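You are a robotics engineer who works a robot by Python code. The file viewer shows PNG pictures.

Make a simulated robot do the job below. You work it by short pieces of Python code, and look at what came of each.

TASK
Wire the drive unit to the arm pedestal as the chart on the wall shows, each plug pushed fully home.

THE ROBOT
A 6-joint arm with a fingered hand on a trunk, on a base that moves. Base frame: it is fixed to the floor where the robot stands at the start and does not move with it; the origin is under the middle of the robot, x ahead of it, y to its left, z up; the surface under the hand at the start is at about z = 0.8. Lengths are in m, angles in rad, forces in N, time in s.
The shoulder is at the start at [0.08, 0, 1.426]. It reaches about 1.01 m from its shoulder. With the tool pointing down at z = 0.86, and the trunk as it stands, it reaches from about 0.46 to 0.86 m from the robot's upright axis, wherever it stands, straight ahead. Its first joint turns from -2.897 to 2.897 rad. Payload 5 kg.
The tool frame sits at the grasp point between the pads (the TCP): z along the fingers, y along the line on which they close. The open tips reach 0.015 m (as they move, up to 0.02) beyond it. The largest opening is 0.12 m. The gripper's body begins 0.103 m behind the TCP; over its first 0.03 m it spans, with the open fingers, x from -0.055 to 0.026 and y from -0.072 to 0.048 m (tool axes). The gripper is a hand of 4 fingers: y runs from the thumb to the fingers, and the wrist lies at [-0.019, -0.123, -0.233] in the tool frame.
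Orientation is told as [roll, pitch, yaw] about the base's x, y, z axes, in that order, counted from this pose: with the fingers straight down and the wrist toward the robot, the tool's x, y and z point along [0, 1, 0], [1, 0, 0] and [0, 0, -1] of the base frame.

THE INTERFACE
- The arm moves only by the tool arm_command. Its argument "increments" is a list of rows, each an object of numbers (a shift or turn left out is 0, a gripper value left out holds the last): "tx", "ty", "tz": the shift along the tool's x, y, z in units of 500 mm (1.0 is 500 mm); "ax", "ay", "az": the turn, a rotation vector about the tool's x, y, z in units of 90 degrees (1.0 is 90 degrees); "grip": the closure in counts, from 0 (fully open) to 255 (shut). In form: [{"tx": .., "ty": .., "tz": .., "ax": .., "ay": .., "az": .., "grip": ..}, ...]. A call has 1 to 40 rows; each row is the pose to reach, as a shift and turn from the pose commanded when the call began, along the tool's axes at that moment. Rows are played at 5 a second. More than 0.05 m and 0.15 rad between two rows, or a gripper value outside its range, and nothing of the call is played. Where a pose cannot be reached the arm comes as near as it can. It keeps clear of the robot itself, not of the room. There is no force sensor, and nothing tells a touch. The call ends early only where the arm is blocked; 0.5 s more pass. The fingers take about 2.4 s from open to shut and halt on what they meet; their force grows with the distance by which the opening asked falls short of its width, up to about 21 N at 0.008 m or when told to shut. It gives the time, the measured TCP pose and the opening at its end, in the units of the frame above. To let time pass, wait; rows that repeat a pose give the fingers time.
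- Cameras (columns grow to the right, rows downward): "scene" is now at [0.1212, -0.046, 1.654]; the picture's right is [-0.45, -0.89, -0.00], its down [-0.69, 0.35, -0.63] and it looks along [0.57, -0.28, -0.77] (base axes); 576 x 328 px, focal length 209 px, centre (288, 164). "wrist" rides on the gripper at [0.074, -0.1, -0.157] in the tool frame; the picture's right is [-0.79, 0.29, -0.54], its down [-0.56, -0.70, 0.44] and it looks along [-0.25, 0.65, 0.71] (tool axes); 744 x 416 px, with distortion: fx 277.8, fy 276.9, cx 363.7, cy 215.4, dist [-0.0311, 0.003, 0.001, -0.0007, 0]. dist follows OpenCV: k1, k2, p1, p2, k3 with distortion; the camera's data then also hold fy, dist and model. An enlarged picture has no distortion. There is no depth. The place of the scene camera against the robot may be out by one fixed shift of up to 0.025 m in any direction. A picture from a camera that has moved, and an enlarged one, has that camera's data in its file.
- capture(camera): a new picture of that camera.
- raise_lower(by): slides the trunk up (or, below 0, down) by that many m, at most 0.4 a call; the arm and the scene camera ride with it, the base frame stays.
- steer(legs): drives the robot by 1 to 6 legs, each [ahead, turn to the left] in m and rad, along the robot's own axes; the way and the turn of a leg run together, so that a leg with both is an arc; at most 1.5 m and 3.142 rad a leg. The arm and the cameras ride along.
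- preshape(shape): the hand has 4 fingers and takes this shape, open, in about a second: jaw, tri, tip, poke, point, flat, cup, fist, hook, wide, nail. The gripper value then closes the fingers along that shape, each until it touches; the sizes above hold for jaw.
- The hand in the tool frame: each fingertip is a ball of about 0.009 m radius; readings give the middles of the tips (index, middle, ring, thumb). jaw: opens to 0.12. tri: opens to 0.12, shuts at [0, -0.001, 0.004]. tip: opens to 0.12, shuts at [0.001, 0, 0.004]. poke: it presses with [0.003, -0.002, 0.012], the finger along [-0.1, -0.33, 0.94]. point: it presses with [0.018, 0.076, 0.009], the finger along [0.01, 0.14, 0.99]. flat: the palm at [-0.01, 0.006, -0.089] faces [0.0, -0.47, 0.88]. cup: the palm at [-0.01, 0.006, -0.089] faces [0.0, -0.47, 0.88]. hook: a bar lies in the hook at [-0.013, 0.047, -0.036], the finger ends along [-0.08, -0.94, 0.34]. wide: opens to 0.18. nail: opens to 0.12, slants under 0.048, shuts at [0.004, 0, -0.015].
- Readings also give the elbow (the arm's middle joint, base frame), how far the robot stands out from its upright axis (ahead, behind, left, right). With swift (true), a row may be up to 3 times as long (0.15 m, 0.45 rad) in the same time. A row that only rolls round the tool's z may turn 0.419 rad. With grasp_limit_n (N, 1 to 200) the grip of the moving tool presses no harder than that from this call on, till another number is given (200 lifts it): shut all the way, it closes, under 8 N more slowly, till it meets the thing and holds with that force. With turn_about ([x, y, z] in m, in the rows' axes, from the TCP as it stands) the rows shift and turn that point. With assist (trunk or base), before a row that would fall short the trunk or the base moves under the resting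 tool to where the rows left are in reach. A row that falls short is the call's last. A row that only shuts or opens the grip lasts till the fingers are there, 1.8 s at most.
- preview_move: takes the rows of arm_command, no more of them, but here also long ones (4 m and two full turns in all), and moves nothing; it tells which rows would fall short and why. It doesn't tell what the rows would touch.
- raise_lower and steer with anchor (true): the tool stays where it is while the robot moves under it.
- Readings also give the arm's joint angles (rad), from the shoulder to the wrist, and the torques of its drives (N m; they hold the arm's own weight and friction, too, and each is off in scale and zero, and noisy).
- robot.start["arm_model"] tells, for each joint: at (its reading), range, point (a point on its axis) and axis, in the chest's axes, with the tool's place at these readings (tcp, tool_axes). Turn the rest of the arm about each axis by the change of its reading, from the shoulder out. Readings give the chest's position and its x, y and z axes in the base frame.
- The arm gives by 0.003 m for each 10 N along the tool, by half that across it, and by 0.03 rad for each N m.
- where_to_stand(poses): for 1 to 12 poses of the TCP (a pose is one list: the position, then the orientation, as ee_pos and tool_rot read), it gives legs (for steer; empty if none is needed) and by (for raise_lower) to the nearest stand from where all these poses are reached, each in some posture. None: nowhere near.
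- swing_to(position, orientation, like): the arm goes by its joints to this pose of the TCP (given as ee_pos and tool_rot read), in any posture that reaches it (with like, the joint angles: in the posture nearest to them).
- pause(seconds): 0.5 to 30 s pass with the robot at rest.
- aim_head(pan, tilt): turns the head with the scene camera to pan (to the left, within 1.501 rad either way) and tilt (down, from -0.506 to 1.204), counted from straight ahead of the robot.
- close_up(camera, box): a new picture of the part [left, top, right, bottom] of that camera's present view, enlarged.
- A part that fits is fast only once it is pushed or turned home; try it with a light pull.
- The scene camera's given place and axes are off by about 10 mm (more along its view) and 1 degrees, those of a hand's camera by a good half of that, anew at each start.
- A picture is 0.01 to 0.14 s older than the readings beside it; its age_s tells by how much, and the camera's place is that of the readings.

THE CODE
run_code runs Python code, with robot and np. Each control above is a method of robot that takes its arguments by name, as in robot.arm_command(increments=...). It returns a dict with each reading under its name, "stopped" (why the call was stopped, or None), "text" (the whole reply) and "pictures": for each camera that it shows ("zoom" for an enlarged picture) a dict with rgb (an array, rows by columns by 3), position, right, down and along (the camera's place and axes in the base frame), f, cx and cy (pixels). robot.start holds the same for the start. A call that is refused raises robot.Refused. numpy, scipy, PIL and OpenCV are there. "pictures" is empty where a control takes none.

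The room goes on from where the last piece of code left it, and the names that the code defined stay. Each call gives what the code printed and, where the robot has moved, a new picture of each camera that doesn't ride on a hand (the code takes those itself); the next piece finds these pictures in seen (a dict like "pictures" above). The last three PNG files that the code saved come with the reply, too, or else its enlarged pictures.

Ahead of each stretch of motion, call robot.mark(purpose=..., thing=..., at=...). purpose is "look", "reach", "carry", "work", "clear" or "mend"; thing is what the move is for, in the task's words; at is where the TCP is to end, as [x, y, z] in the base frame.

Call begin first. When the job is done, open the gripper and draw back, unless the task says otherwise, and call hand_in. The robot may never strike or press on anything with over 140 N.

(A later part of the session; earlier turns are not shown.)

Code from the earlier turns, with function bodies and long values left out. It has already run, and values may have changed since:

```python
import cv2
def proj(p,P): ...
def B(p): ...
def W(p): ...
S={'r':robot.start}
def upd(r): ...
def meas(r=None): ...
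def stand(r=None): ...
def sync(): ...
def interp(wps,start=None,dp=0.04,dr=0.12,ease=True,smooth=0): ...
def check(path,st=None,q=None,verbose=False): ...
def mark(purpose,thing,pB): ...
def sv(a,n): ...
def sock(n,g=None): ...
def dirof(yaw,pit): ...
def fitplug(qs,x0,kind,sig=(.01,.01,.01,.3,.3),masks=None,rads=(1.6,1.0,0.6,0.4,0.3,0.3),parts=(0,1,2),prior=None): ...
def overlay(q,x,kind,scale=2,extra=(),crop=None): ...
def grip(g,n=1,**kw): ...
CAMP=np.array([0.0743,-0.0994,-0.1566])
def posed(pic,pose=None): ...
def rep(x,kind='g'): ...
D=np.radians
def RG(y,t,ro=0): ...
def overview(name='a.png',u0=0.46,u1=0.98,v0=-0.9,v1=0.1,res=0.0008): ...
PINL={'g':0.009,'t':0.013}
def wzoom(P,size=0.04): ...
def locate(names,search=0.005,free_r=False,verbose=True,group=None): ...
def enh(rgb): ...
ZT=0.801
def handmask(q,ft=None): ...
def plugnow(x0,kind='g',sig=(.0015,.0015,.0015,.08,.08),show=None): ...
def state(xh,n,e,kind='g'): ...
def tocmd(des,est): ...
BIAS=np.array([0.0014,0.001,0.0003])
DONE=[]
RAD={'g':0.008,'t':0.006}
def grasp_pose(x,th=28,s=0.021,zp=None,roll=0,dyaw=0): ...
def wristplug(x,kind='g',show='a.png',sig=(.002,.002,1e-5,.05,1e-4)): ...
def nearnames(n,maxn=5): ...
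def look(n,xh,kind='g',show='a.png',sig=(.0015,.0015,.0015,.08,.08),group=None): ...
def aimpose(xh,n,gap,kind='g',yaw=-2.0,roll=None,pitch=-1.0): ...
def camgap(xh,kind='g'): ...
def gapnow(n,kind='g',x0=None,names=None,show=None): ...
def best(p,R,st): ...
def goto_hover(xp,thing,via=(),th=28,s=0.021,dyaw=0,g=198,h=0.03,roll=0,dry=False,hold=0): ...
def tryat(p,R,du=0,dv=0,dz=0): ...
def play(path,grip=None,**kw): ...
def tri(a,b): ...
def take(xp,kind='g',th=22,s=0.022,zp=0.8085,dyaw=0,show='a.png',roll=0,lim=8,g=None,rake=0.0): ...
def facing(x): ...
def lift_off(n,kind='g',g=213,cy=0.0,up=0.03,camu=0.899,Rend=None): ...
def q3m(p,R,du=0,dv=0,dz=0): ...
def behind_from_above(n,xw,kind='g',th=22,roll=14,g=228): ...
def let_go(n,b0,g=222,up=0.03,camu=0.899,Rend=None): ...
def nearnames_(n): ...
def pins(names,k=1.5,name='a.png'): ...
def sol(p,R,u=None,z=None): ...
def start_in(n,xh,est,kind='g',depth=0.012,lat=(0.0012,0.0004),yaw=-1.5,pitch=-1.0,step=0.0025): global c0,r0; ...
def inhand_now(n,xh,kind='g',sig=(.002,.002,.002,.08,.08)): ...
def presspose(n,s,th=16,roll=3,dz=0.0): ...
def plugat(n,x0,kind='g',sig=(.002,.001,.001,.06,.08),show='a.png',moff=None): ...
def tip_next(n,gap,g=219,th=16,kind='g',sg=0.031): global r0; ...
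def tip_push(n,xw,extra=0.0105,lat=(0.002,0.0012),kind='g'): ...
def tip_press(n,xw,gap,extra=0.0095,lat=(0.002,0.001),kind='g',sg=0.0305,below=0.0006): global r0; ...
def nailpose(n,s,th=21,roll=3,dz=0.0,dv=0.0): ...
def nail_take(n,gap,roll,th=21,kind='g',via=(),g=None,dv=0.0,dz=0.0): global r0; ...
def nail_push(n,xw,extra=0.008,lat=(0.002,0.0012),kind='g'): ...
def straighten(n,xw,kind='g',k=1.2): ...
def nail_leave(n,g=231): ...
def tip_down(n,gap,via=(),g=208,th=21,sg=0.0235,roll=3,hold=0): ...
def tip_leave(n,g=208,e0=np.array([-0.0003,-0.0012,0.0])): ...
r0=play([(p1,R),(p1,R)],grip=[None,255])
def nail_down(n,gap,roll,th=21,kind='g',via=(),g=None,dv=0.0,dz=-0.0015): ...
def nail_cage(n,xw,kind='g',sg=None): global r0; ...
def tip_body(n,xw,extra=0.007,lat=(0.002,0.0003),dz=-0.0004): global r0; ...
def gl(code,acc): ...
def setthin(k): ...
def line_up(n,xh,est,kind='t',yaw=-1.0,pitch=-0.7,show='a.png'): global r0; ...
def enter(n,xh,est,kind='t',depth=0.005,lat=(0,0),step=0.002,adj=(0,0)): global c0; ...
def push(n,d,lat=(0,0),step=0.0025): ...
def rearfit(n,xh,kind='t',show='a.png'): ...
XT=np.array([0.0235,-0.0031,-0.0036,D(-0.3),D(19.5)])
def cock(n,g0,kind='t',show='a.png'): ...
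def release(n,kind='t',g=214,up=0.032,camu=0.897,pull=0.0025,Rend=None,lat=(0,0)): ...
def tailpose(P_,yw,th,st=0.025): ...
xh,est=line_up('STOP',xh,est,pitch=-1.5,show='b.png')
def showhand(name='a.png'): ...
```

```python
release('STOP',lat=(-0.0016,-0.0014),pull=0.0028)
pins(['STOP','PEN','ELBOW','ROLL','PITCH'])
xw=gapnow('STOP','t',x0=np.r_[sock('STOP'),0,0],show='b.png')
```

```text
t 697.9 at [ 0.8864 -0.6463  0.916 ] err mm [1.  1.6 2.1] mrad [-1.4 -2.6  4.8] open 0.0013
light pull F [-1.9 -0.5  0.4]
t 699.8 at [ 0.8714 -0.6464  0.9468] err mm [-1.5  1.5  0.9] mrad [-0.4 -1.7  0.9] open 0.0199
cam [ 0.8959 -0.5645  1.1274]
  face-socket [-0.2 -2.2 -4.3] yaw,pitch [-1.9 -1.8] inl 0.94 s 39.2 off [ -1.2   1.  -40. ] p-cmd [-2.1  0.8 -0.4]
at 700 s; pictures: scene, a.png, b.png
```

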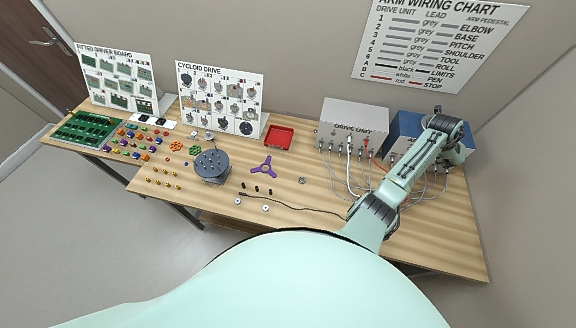

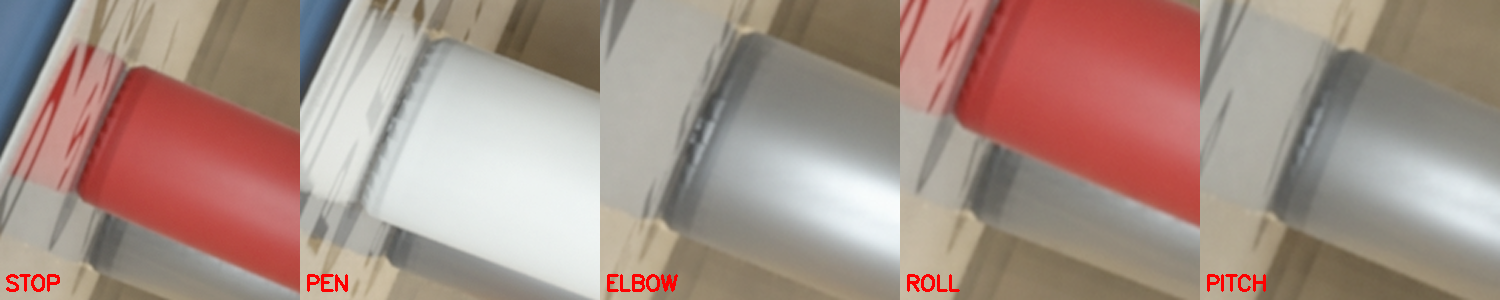

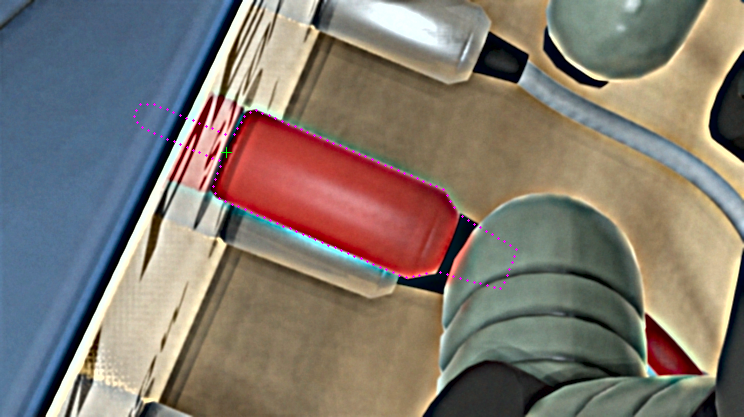

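```python
def seam(names,name='a.png',half=0.009,px=600):
    ims=[]
    for n in names:
        acc=[]; 
        for k in range(4): w=wzoom(sock(n)-[0.002,0,0],0.012); acc.append(w['rgb'].astype(float))
        im=(255*(np.mean(acc,0)/255.)**0.8).astype(np.uint8)
        q=posed(w,meas()); uv=proj(q,W(sock(n))); dist=np.linalg.norm(B(q['position'])-sock(n)); h=int(min(200,half*q['f']/dist))
        x0=int(np.clip(uv[0]-h,0,744-2*h)); y0=int(np.clip(uv[1]-h,0,416-2*h)); im=cv2.resize(im[y0:y0+2*h,x0:x0+2*h],(px,px),interpolation=cv2.INTER_CUBIC); cv2.putText(im,n,(5,px-10),0,0.7,(0,0,255),2); ims.append(im)
    sv(np.hstack(ims),name)
seam(['STOP','PEN'])
```

```text
at 700 s; pictures: a.png
```

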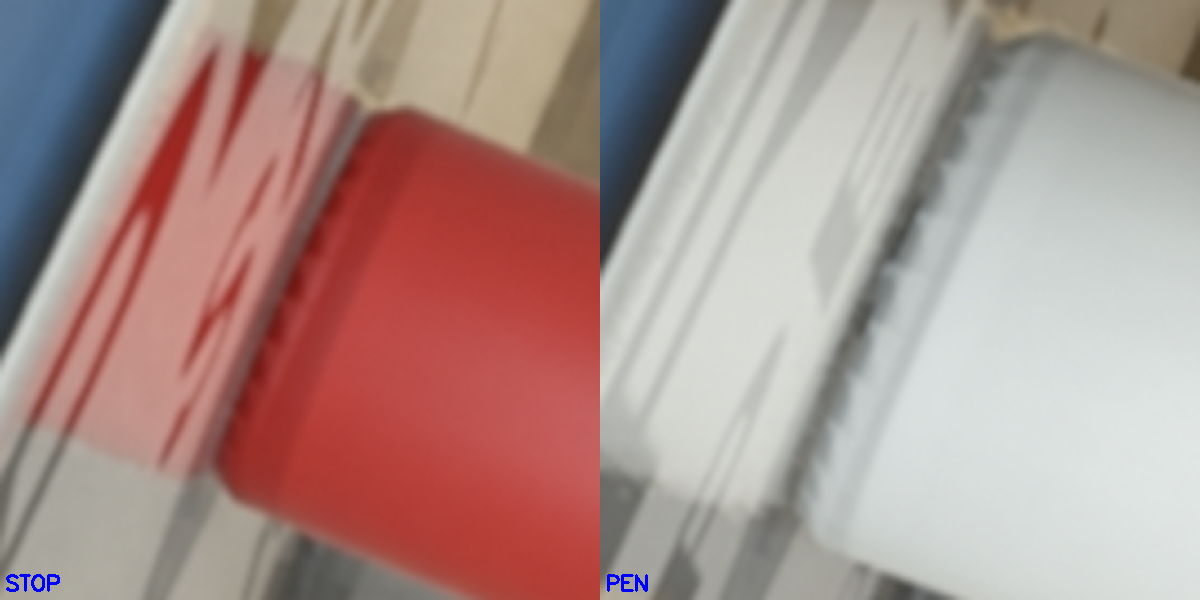

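```python
DONE.append('STOP')
overview('a.png',0.46,0.97,-0.86,0.14,0.0007);
xb=np.array([0.592,-0.543,ZT+RAD['t'],D(-88),0])
for th in (21,25):
  for ro in (0,5,-5):
    pg,Rg=grasp_pose(xb,th,0.0225,0.8075,ro)
    print(th,ro,[ (dz,tryat(pg,Rg,dz=dz),tryat(pg+[0,0,0.03],Rg,dz=dz)) for dz in (0,0.05,0.1,0.15)])
pg,Rg=grasp_pose(xb,21,0.0225,0.8075); print(best(pg,Rg,stand()))
```

```text
21 0 [(0, '-0.08!', '-0.15!'), (0.05, '0.05', '-0.03!'), (0.1, '0.19', '0.10'), (0.15, '0.26', '0.26')]
21 5 [(0, '-0.05!', '-0.12!'), (0.05, '0.08', '-0.00'), (0.1, '0.22', '0.13'), (0.15, '0.23', '0.24')]
21 -5 [(0, '-0.11!', '-0.18!'), (0.05, '0.02', '-0.06!'), (0.1, '0.18', '0.08'), (0.15, 'x', '0.26')]
25 0 [(0, '-0.06!', '-0.13!'), (0.05, '0.07', '-0.01!'), (0.1, '0.21', '0.12'), (0.15, '0.30', '0.28')]
25 5 [(0, '-0.03!', '-0.09!'), (0.05, '0.10', '0.02'), (0.1, '0.24', '0.15'), (0.15, '0.27', '0.28')]
25 -5 [(0, '-0.09!', '-0.15!'), (0.05, '0.04', '-0.04!'), (0.1, '0.20', '0.10'), (0.15, 'x', '0.28')]
[(-0.08, [0.4, 0.32, 1.34, -0.63, -2.09, 2.64]), (-0.08, [0.4, 0.32, 1.34, 2.52, 2.09, -0.5])]
at 700 s; pictures: scene, a.png
```

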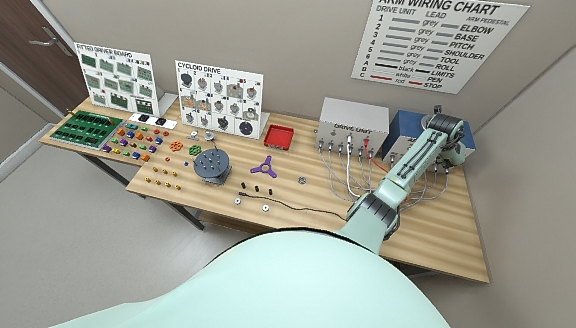

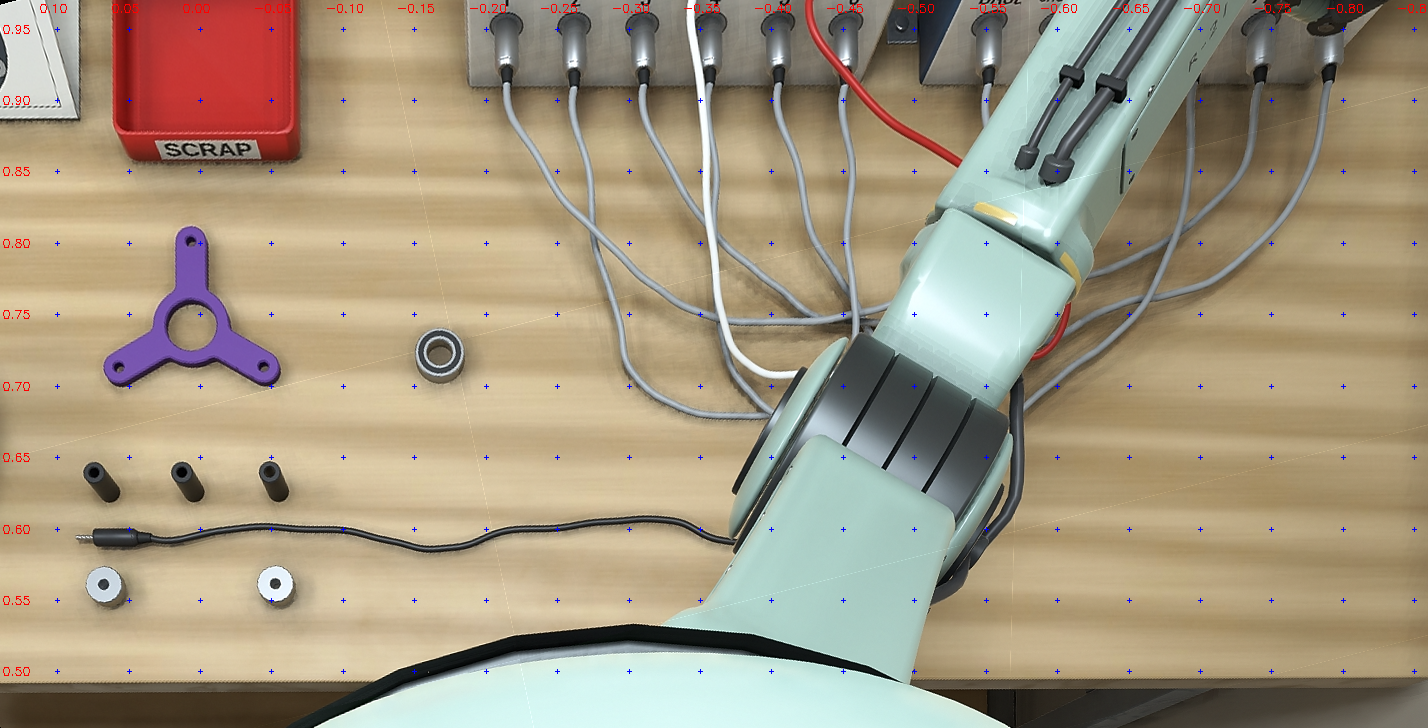

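```python
S['what']='black lead, plug for LIMITS'
xb=np.array([0.5925,-0.5435,ZT+RAD['t'],D(-88),0]); pg,Rg=grasp_pose(xb,21,0.0225,0.8075)
mark('reach',S['what'],pg)
pc_,Rc_=S['cmd']; pm_=meas()[0]
upd(robot.raise_lower(by=0.11)); print(S['r']['stopped'],stand(),meas()[0]-pm_)
sync(); p,R=S['cmd']
via=[(p+[-0.05,0.005,-0.005],RG(-6,21,4)),(np.array([0.69,-0.58,0.935]),RG(-48,21,2)),(pg+[0.015,-0.005,0.07],RG(-80,21))]
ok=goto_hover(xb,S['what'],via,th=21,s=0.0225,g=214)
if ok: xb=wristplug(xb,'t',sig=(.003,.003,1e-5,.08,1e-4))
```

```text
None [np.float64(0.16080676053886925), np.float64(-0.22533052559516828), np.float64(0.007816050423362104), np.float64(1.495)] [-0.00020466  0.00066941  0.1097    ]
rows 17 min margin 0.08 max joint step 0.15 end q [ 0.4   0.39  0.9  -0.55 -1.78  2.86]
t 705.3 at [ 0.5898 -0.5247  0.8251] err mm [-0.1 -0.4  2.1] mrad [ 4.5  1.1 -5.8] open 0.0198
wrist plug [ 0.597  -0.5433] yaw -87.3 moved [4.5 0.2] inl 0.72 sc 0.77
at 705 s; pictures: scene, a.png
```

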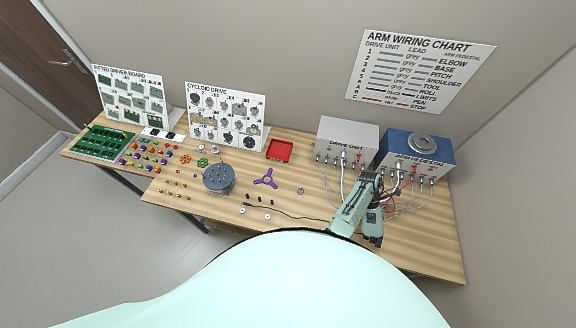

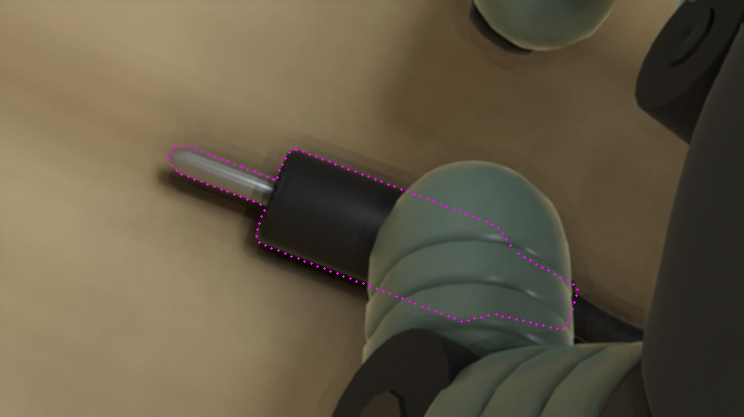

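```python
xb[0]-=0.0008
xh=take(xb,'t',th=21,s=0.0225,zp=0.807,g=214)
```

```text
t 706.6 at [ 0.593  -0.5255  0.7946] err mm [-0.4 -1.3  3.6] mrad [ 1.5  1.1 -2.5] open 0.0203
  tips [0.0039, 0.0196, -0.0139] [0.0027, -0.0209, -0.0169] F [-0.   0.1 -4.8]
t 707.3 open 0.0096 [0.0047, 0.0119, -0.0143] [0.0031, -0.0151, -0.0178] None
  F [-0.9 -0.3 -3.4]
face [23.7 -3.3 -4. ] yaw,tilt [-2.2 21.3] pinch s 22.9 off [-1.5 -0.9  3.7]
  n 194 inl 0.89 sc 0.95 tips [0.0047, 0.0119, -0.0143] [0.0031, -0.0151, -0.0178]
at 707 s; pictures: scene, a.png
```

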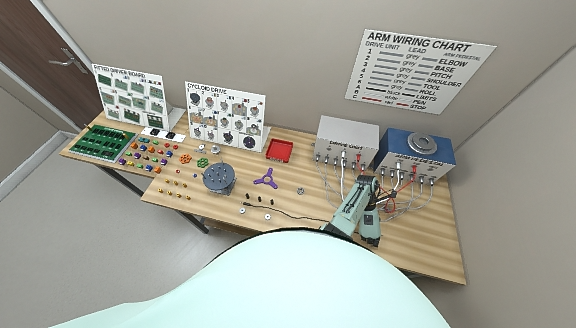

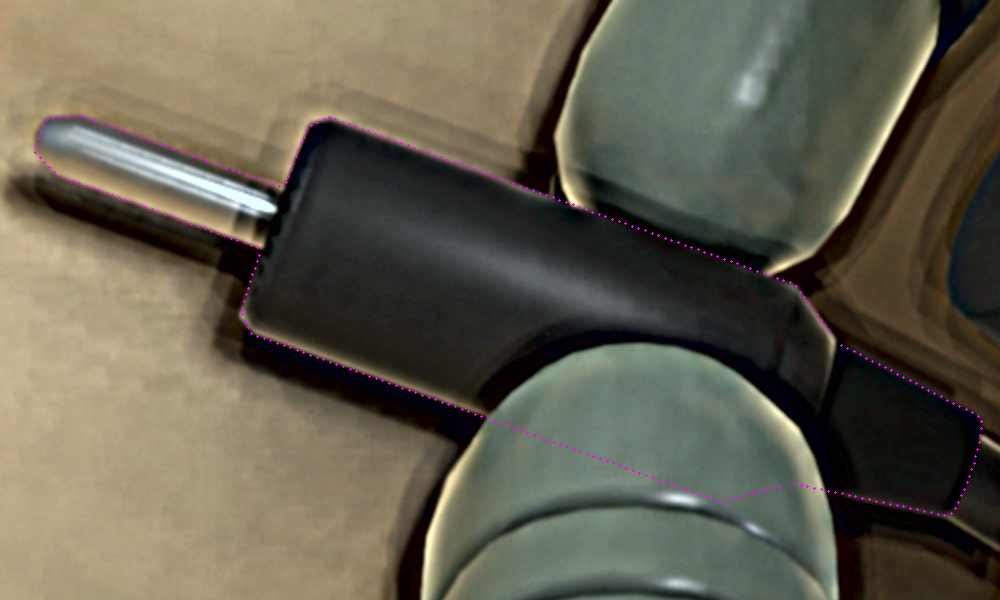

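```python
p,R=S['cmd']
path=interp([(p+[0,0,0.016],R,0.008),(np.array([0.588,-0.58,0.845]),RG(-86,21),0.025),(np.array([0.585,-0.735,0.905]),RG(-76,24),0.028),(np.array([0.62,-0.755,0.975]),RG(-55,26),0.03),(np.array([0.73,-0.735,1.06]),RG(-18,26,3),0.035)],smooth=2,dr=0.13); check(path)
mark('carry',S['what'],aimpose(XT,'LIMITS',0.028,'t')[0]); play(path,grasp_limit_n=12)
overview('b.png',0.46,0.97,-0.86,0.14,0.0007);
for dz in (-0.11,-0.13,-0.15): print(dz,q3m(*aimpose(XT,'LIMITS',-0.024,'t'),dz=dz),q3m(*aimpose(XT,'A',0.03,'t'),dz=dz))
```

```text
rows 21 min margin 0.15 max joint step 0.14 end q [ 0.74  0.49  1.52 -0.39 -1.4   1.26]
t 712.0 at [ 0.7292 -0.7369  1.0621] err mm [-0.8 -1.9  2.1] mrad [ 3.   4.  -3.1] open 0.0035
-0.11 m0.64/e0.67 m0.22/e1.61
-0.13 m0.71/e0.74 m0.18/e1.65
-0.15 m0.77/e0.80 m0.14/e1.68
at 712 s; pictures: scene, b.png
```

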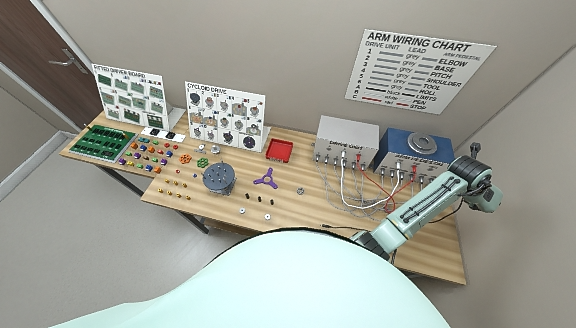

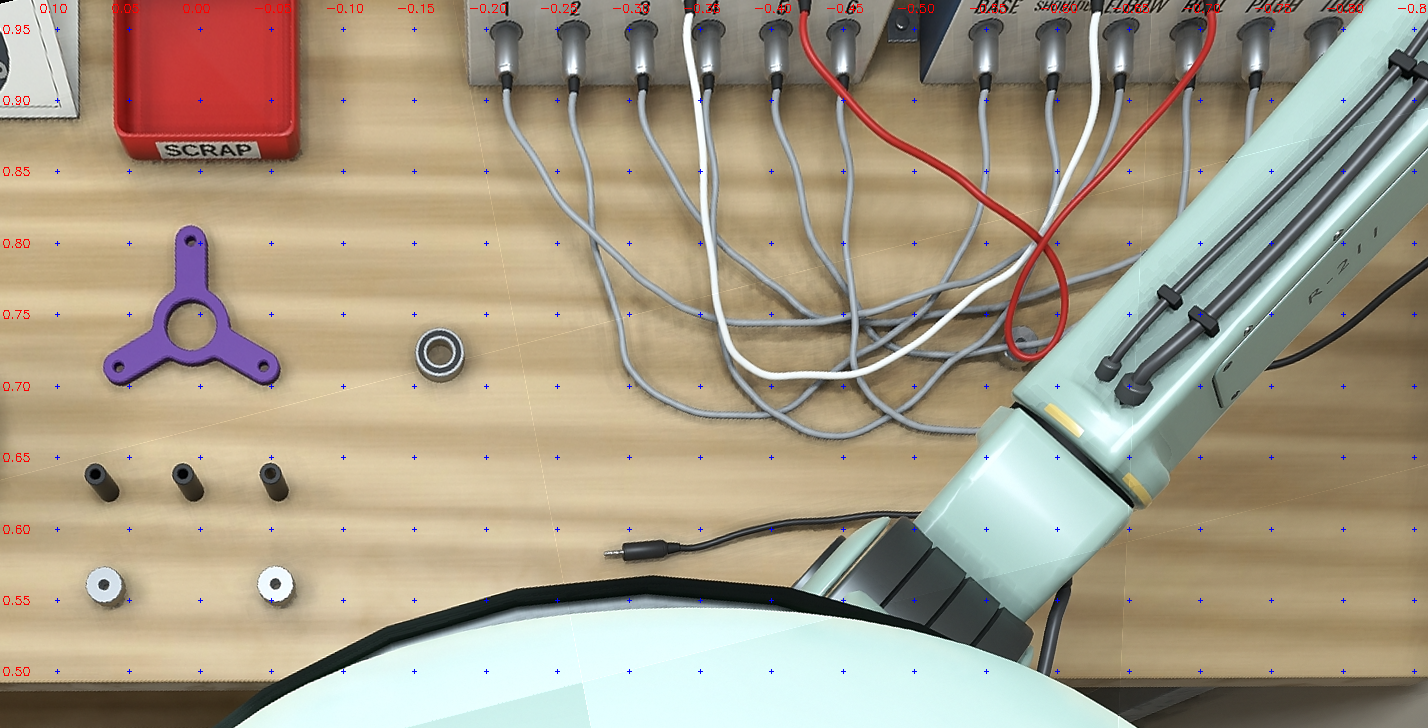

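```python
pm_=meas()[0]; upd(robot.raise_lower(by=-0.12)); print(S['r']['stopped'],stand(),meas()[0]-pm_); sync()
pp,Rp=aimpose(XT,'LIMITS',0.028,'t'); pp=pp-BIAS
path=interp([(pp+[-0.04,-0.004,0.022],RG(-4,20,5),0.035),(pp+[-0.004,0,0.004],Rp,0.02),(pp,Rp,0.01)],smooth=2); check(path+[(pp+[0.05,0,0],Rp)])
play(path); grip(255,grasp_limit_n=200)
xh,est=look('LIMITS',XT,'t',sig=(.002,.002,.002,.08,.1))
```

```text
None [np.float64(0.16220162285191636), np.float64(-0.2264726110243901), np.float64(0.007816050423362104), np.float64(1.3747)] [ 9.56304756e-05  2.92371705e-05 -1.18300000e-01]
rows 8 min margin 0.60 max joint step 0.30 end q [ 0.61  0.9   0.75 -0.35 -1.12  1.2 ]
t 716.2 at [ 0.8439 -0.7166  0.9088] err mm [-0.3  1.3 -3.6] mrad [-1.  -1.6  1.9] open 0.0032
t 716.7 open 0.003 [0.0055, 0.009, -0.0142] [0.0039, -0.0141, -0.0171] None
  rings [('LIMITS', 60, 0.26)] corr [-0.3  0.2  2.3  0.2 -0.6 -1.6] r 11.001 b 0.00
face [23.4 -0.8 -1.4] yaw,tilt [ 3.8 21.1] pinch s 22.7 off [-2.4  0.3  6.1]
  n 177 inl 0.94 sc 0.97 tips [0.0055, 0.009, -0.0142] [0.0039, -0.0141, -0.0171]
tip-socket [-28.5  -1.8  -6.5] dir deg [-5.6 -2.7] p-cmd [ 0.5  2.2 -3.7] rot [-2.  -5.3 -0. ]
at 717 s; pictures: scene, a.png
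```

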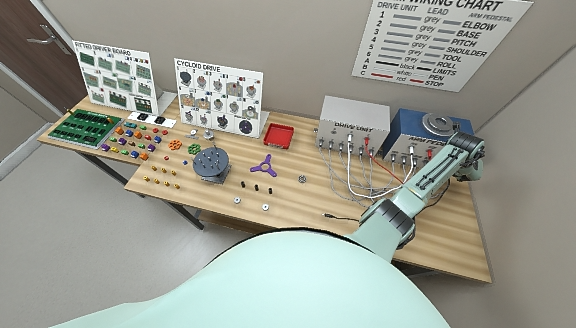

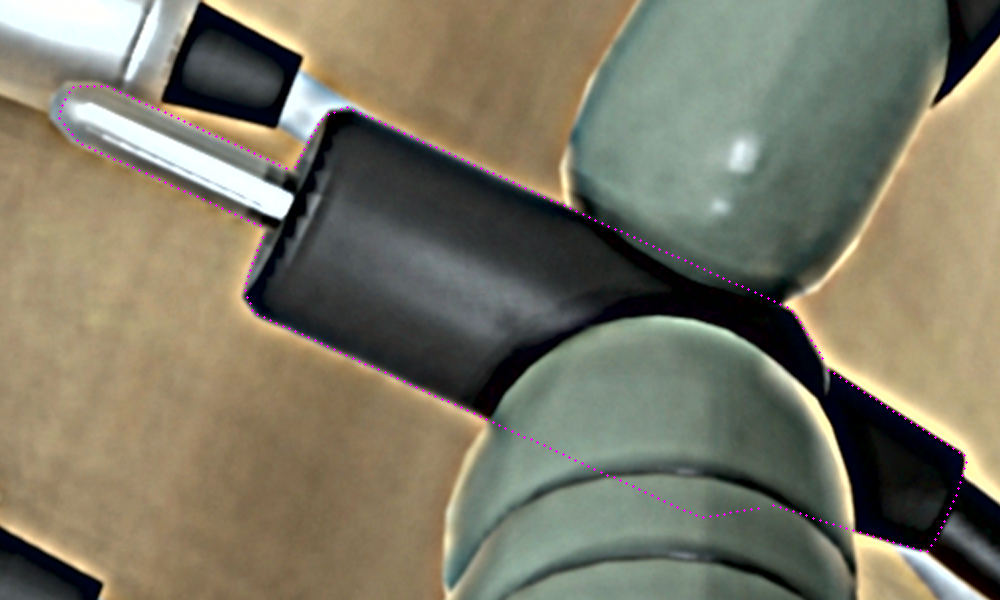

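```python
def mirror(x):
    a=dirof(*x[3:]); c=x[:3]-0.013*a; v=CAMP-c; v/=np.linalg.norm(v); a2_=a-2*(a@v)*v
    return np.r_[c+0.013*a2_,np.arctan2(a2_[1],a2_[0]),np.arcsin(a2_[2])]
def refit(x0,sign=None,kind='t'):
    q=S['qh']; m=handmask(q)
    pr=None if sign is None else (lambda x: np.array([(facing(x)-sign)/0.01]))
    x,info=fitplug([q],x0,kind,sig=(.01,.01,.01,.3,.3),masks=[m],rads=(.6,.4,.3,.25,.25),prior=pr); rep(x); print('  facing %.1f n %d inl %.2f'%(np.degrees(facing(x)),info['n'],info['inl'])); return x
print(np.degrees(facing(xh)))
xm=refit(mirror(xh)); 
for f_ in (0.04,0.075,0.11): refit(mirror(xh),f_)
qq=dict(S['qh']); qq['rgb']=np.clip(255*(qq['rgb']/255.)**0.5,0,255).astype(np.uint8)
sv(overlay(qq,xm,'t',4,crop=(xm[:3]-0.008*dirof(*xm[3:]),1500,900)),'a.png')
```

```text
-4.350682686370584
face [23.4 -0.8 -1.5] yaw,tilt [ 3.8 21. ] pinch s 22.7 off [-2.4  0.3  6.1]
  facing -4.3 n 177 inl 0.93
face [24.5 -2.7 -4.1] yaw,tilt [-0.1 15.6] pinch s 22.2 off [-1.6 -0.1  5.5]
  facing 2.2 n 176 inl 0.76
face [24.6 -3.2 -4.9] yaw,tilt [-1.1 14. ] pinch s 21.9 off [-1.4 -0.2  5.4]
  facing 4.1 n 174 inl 0.77
face [24.7 -3.6 -5.6] yaw,tilt [-2.2 12.4] pinch s 21.7 off [-1.2 -0.3  5.4]
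  facing 6.0 n 172 inl 0.69
at 717 s; pictures: a.png
```

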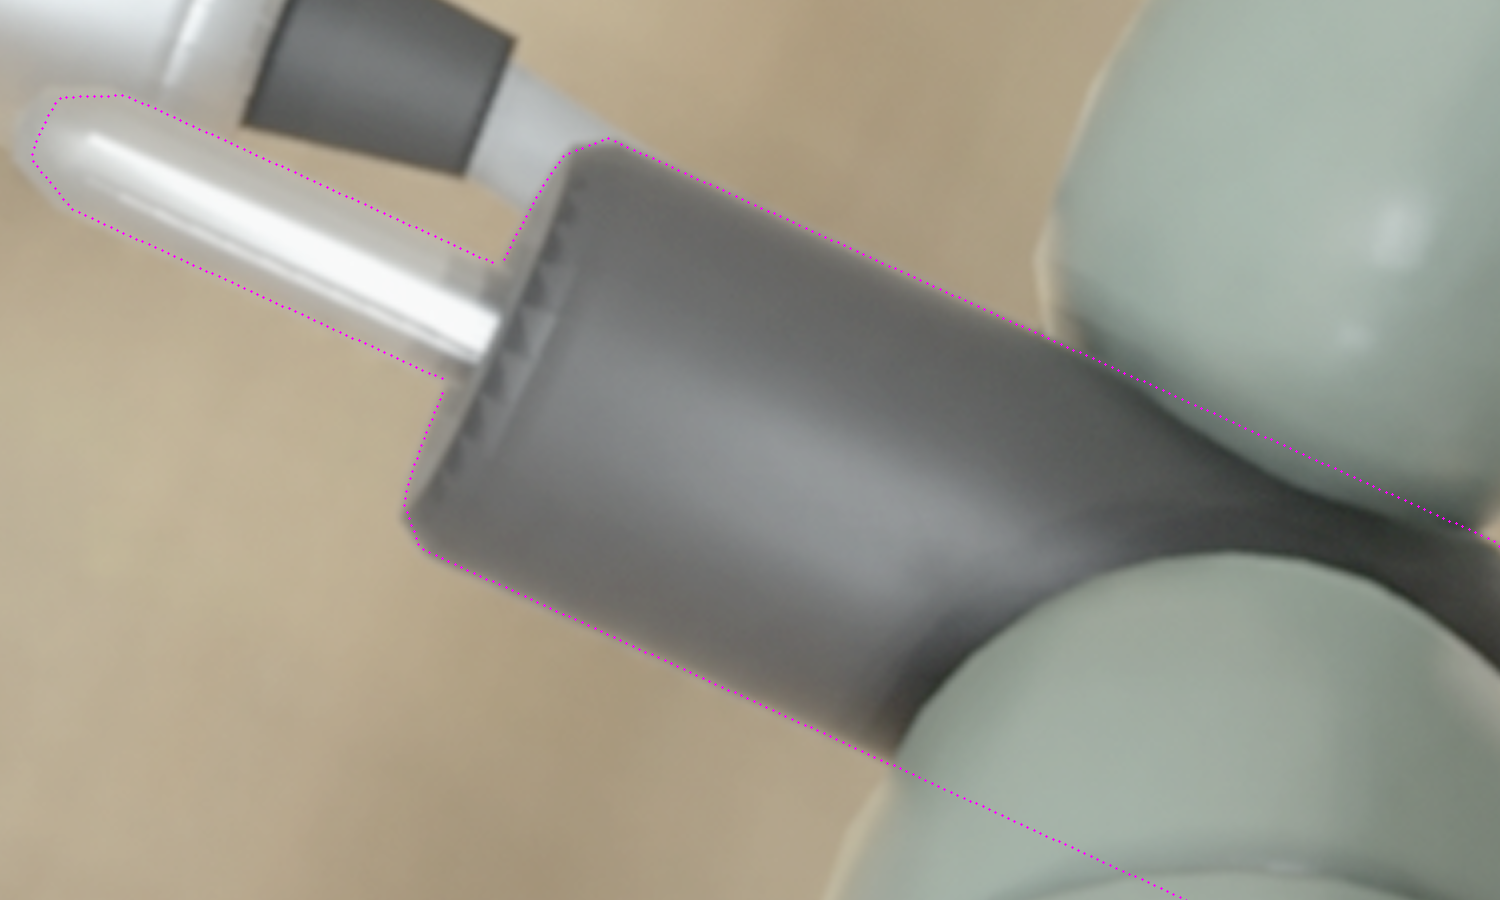

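```python
S['what']='black lead, plug into LIMITS'
xh=refit(mirror(xh),0.066); print('camgap',camgap(xh,'t'))
def line_up2(n,xh,est,fc,kind='t',yaw=-1.0,pitch=-1.0,dgap=-0.002):
    global r0
    gp=max(0.004,camgap(xh,kind)+dgap); c=tocmd(aimpose(xh,n,gp,kind,yaw=yaw,pitch=pitch),est); mark('work',S['what'],c[0]+[gp+PINL[kind],0,0])
    play(interp([(c[0],c[1],0.007)],ease=False,dr=0.03)); e=locate(nearnames(n),search=0.005); plugnow(xh,kind,sig=(.001,.001,.001,.04,.04)); xh=refit(xh,fc); est=state(xh,n,e,kind); r0=S['r']
    sv(cv2.resize(enh(wzoom(sock(n)-[0.012,0,0],0.04)['rgb']),None,fx=1.6,fy=1.6,interpolation=cv2.INTER_CUBIC),'b.png')
    qq=dict(S['qh']); qq['rgb']=np.clip(255*(qq['rgb']/255.)**0.5,0,255).astype(np.uint8); sv(overlay(qq,xh,'t',3,crop=(xh[:3]-0.012*dirof(*xh[3:]),1500,800)),'a.png')
    return xh,est
xh,est=line_up2('LIMITS',xh,est,0.066)
```

```text
face [24.6 -3.  -4.7] yaw,tilt [-0.8 14.5] pinch s 22.0 off [-1.4 -0.2  5.5]
  facing 3.6 n 177 inl 0.76
camgap 0.017880748655425417
t 717.8 at [ 0.8559 -0.7186  0.9153] err mm [ 0.4  0.8 -1.7] mrad [ 0.6  1.9 -4.2] open 0.0026
  rings [('LIMITS', 59, 0.26)] corr [ 0.5 -0.3  0.8  0.1  0.4 -0.5] r 11.000 b 0.00
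face [24.5 -2.2 -3.6] yaw,tilt [ 1. 17.] pinch s 22.4 off [-1.7 -0.1  5.5]
  n 184 inl 0.91 sc 0.97 tips [0.0055, 0.009, -0.0142] [0.0039, -0.0141, -0.0171]
face [24.7 -2.9 -4.7] yaw,tilt [-0.8 14.3] pinch s 22.1 off [-1.4 -0.1  5.5]
  facing 3.7 n 180 inl 0.76
tip-socket [-15.8  -0.1  -0.7] dir deg [-1.3 -1.2] p-cmd [ 0.5  2.3 -4.3] rot [ 1.2  0.8 -3.5]
at 718 s; pictures: scene, b.png, a.png
```

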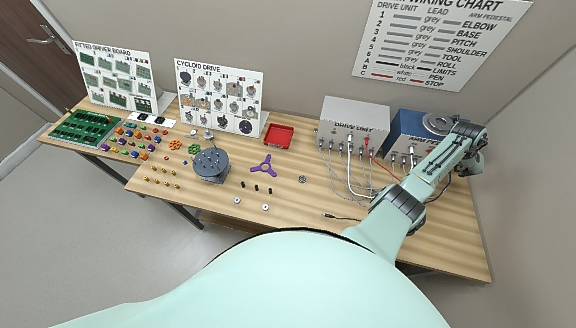

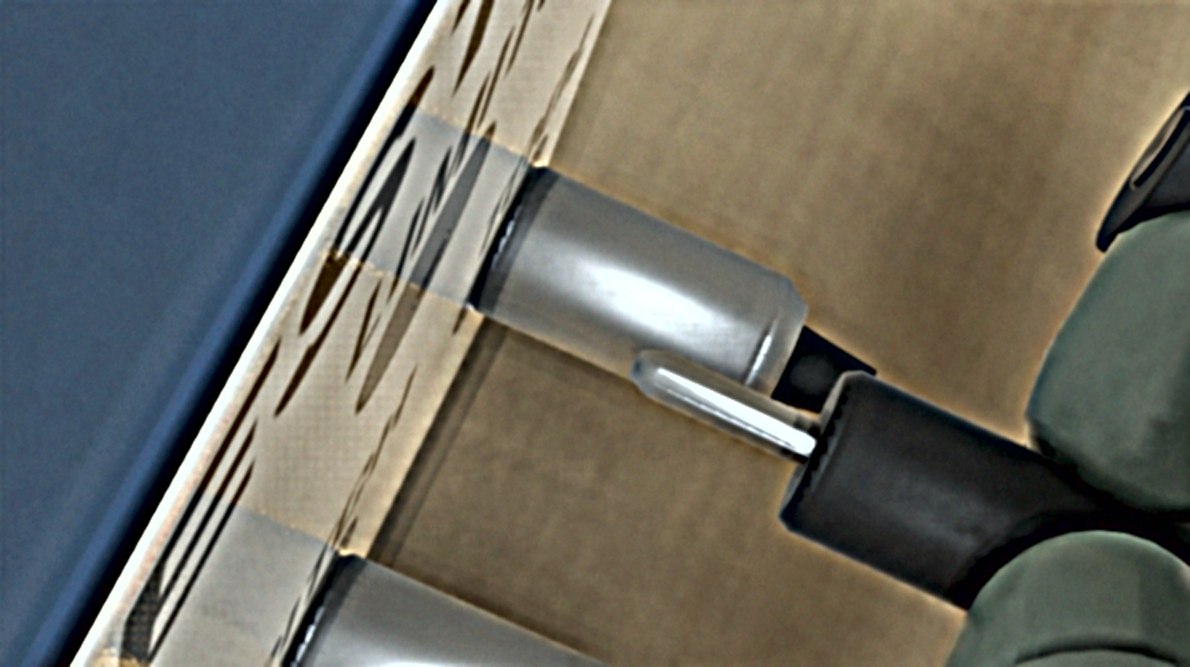

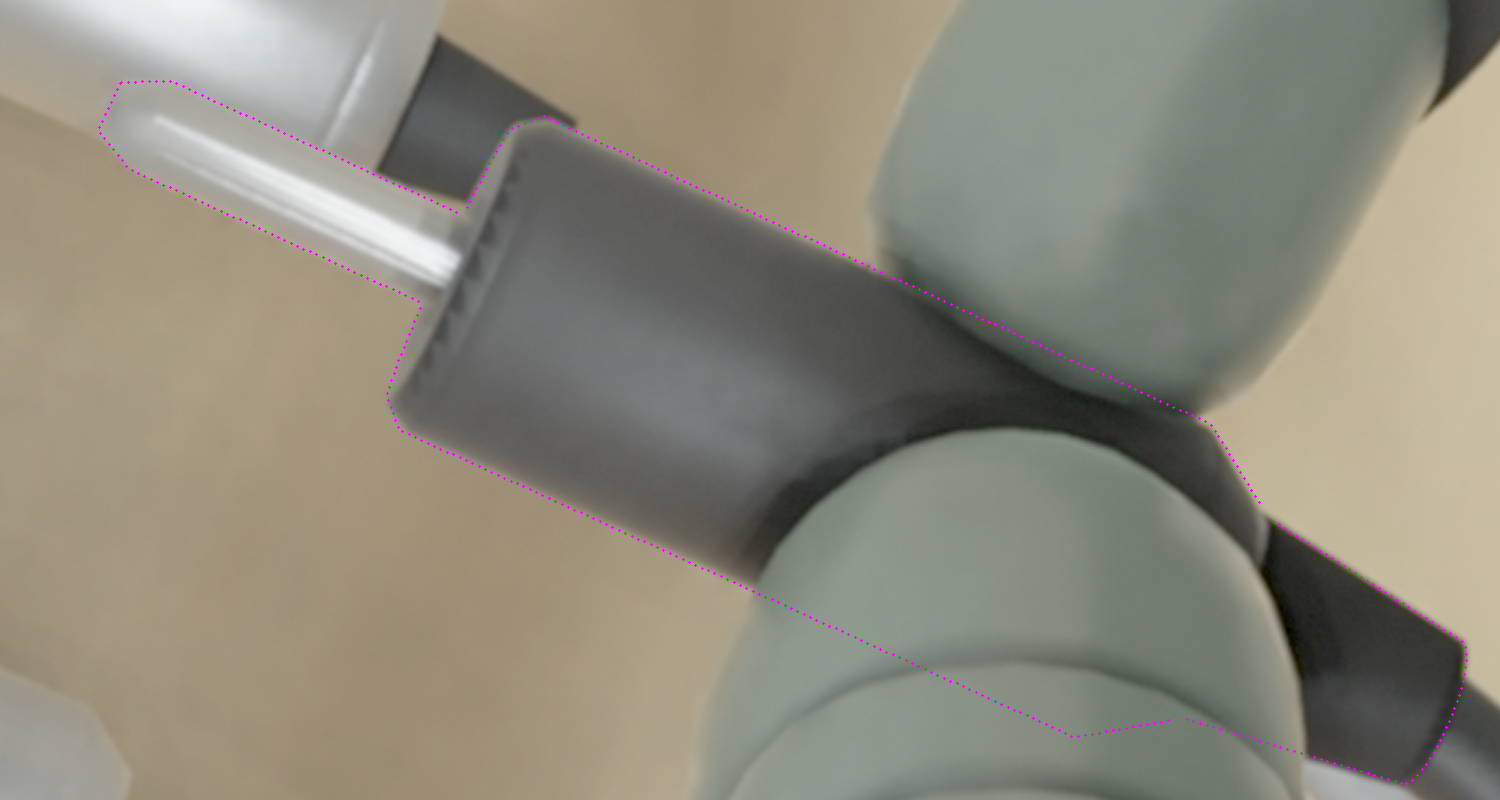

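```python
enter('LIMITS',xh,est,depth=0.007,lat=(0.0004,0.0004),adj=(0.0002,0.0004))
x2=inhand_now('LIMITS',xh,'t')
```

```text
t 719.8 at [ 0.8768 -0.7183  0.9168] err mm [-1.4  0.3 -1.7] mrad [-1.4  2.  -4.2] open 0.0016
F [2.6 0.6 1.8] hand 5.2 [0.0055, 0.009, -0.0142] [0.0034, -0.0143, -0.0165]
face [22.9 -2.1 -2.8] yaw,tilt [-0.5 17.1] pinch s 21.4 off [-1.9  0.7  6.3]
  face-socket [-9.6 -0.1 -1.3] dir [-1.4 -4.1] n 116 inl 0.80
at 720 s; pictures: scene, a.png
```

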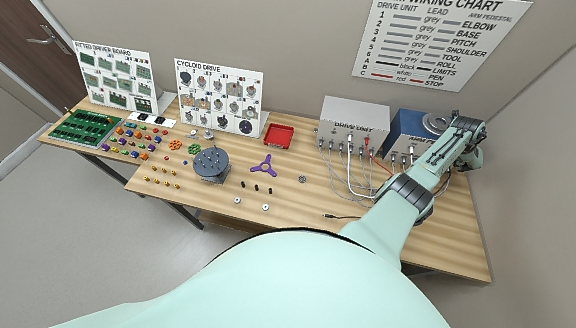

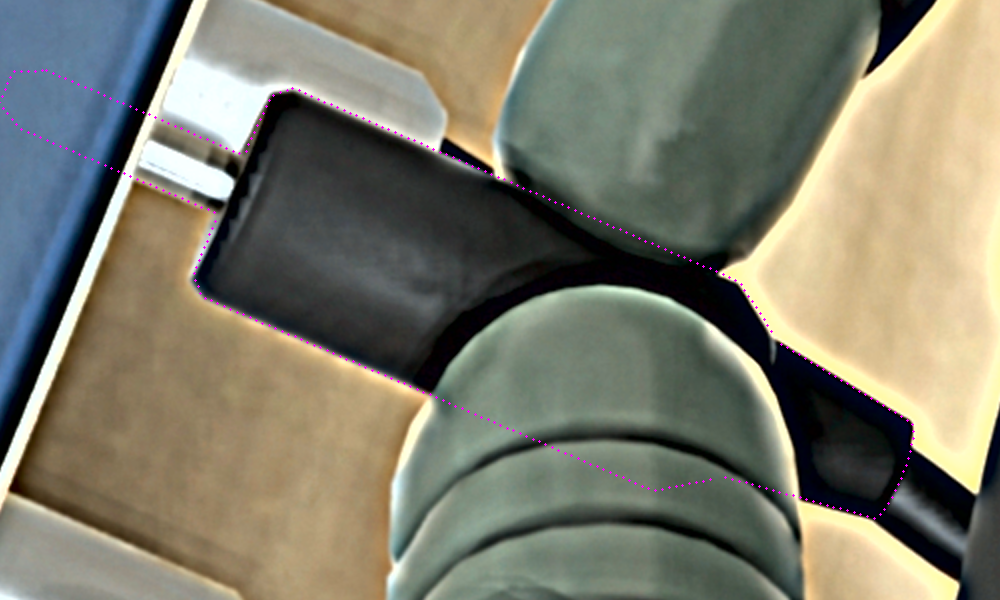

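```python
push('LIMITS',0.0115,(0.001,0.0009))
xw=cock('LIMITS',(0.0,0.002,0.004,0.006))
```

```text
t 721.3 at [ 0.883 -0.718  0.915] err mm [-6.7 -0.3 -4.4] mrad [ 2.6  2.8 -7.1] open 0.0015
F [12.   0.8  1.9] hand 11.3 [0.0055, 0.009, -0.0142] [0.0016, -0.0142, -0.0167]
  face-socket [-4.2  1.2 -1.1] yaw,pitch [-1.1 -4.6] n 77 inl 0.83 s 21.3 off [-0.3  0.9 -4.2]
  face-socket [-4.1  1.2 -1.1] yaw,pitch [-1.2 -5. ] n 77 inl 0.83 s 21.4 off [-0.3  0.9 -4.2]
  face-socket [-7.7  0.7 -2.2] yaw,pitch [3.5 4.2] n 68 inl 0.91 s 16.8 off [ 0.7 -1.1 -8.3]
at 721 s; pictures: scene, a.png
```

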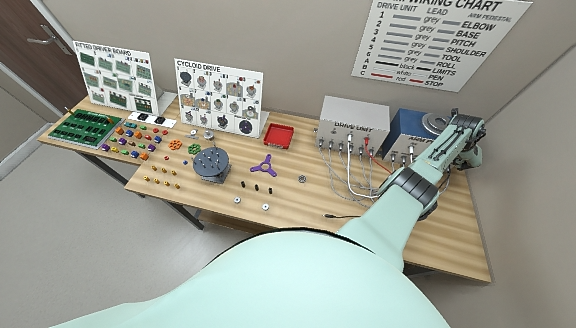

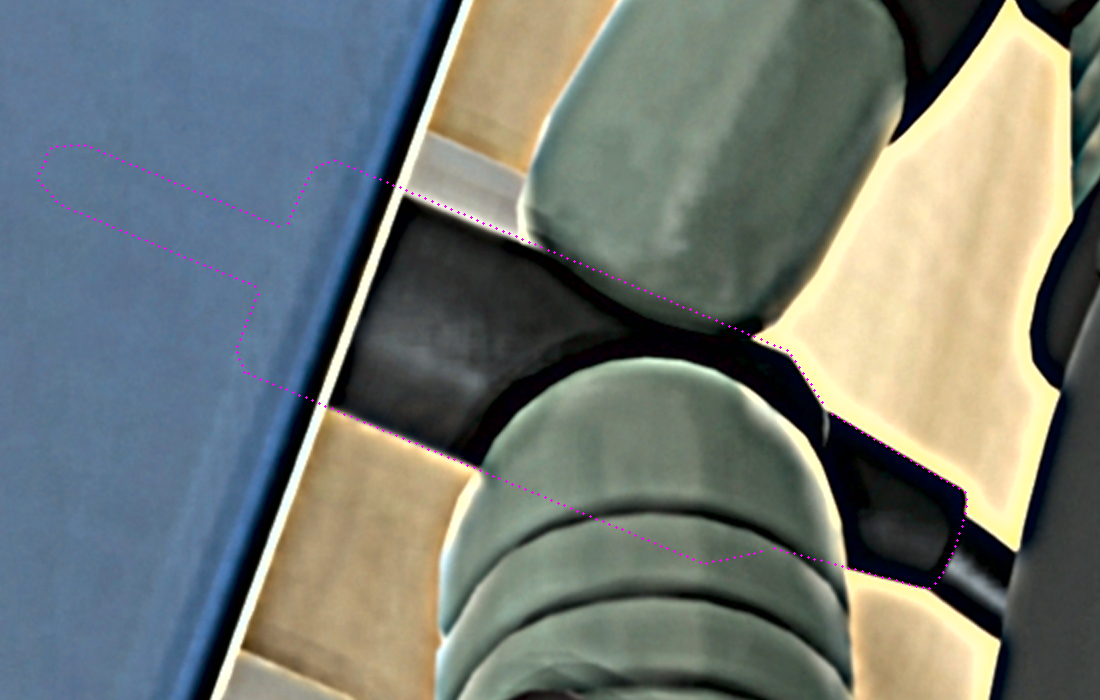

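```python
push('LIMITS',0.0075,(0.0006,0.0022))
xw=cock('LIMITS',(0.0,0.002,0.004))
```

```text
t 722.4 at [ 0.8889 -0.718   0.9163] err mm [-8.4 -0.9 -5.3] mrad [  3.7   3.7 -10. ] open 0.0015
F [16.   2.1  4.9] hand 17.2 [0.0055, 0.009, -0.0142] [0.0008, -0.0139, -0.0165]
  face-socket [ 0.6  1.3 -0.5] yaw,pitch [-1.1 -6.5] n 53 inl 0.96 s 20.8 off [-0.5  1.1 -4.2]
  face-socket [ 0.6  1.3 -0.6] yaw,pitch [-1.1 -6.5] n 53 inl 0.96 s 20.8 off [-0.5  1.1 -4.2]
  face-socket [ 0.6  1.3 -0.6] yaw,pitch [-1.2 -6.6] n 52 inl 0.96 s 20.8 off [-0.5  1.1 -4.1]
at 722 s; pictures: scene, a.png
```

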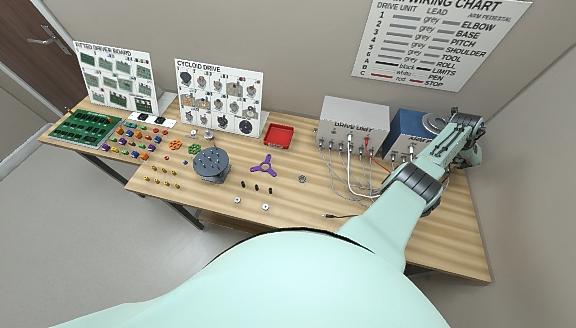

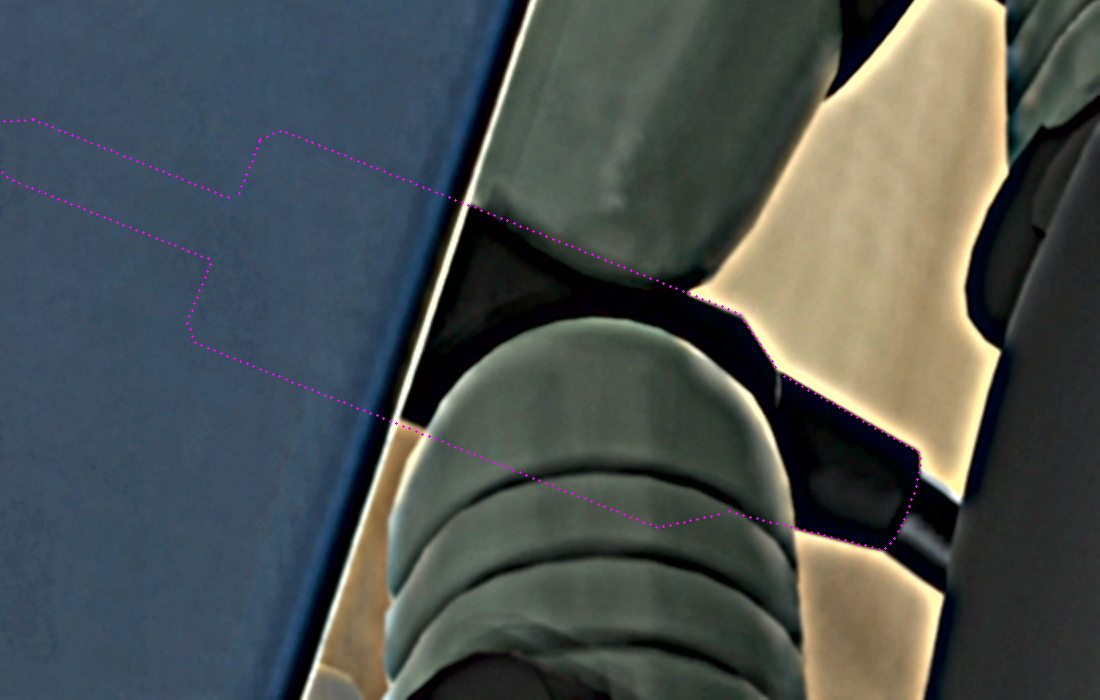

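```python
release('LIMITS',lat=(-0.0016,-0.003),pull=0.0026,Rend=RG(0,19,4),camu=0.8985)
pins(['LIMITS','STOP','ROLL','PITCH','TOOL'])
seam(['LIMITS','STOP'],'c.png')
xw=gapnow('LIMITS','t',x0=np.r_[sock('LIMITS'),0,0],show='b.png')
```

```text
t 723.5 at [ 0.8866 -0.718   0.9154] err mm [ 2.2  0.7 -3.2] mrad [-5.6 -3.9  0.2] open 0.0012
light pull F [-5.4  2.8  5.2]
t 725.5 at [ 0.8793 -0.7177  0.9469] err mm [ 0.6  1.  -3.7] mrad [-3.8  1.6 -1.4] open 0.0209
cam [ 0.899  -0.6299  1.1253]
no rings
  face-socket [ 1.2 -2.  -3. ] yaw,pitch [-0.5  0.9] inl 0.95 s 30.4 off [  0.7  -0.5 -43. ] p-cmd [ 1.6  1.7 -3.4]
at 725 s; pictures: scene, a.png, c.png, b.png
```

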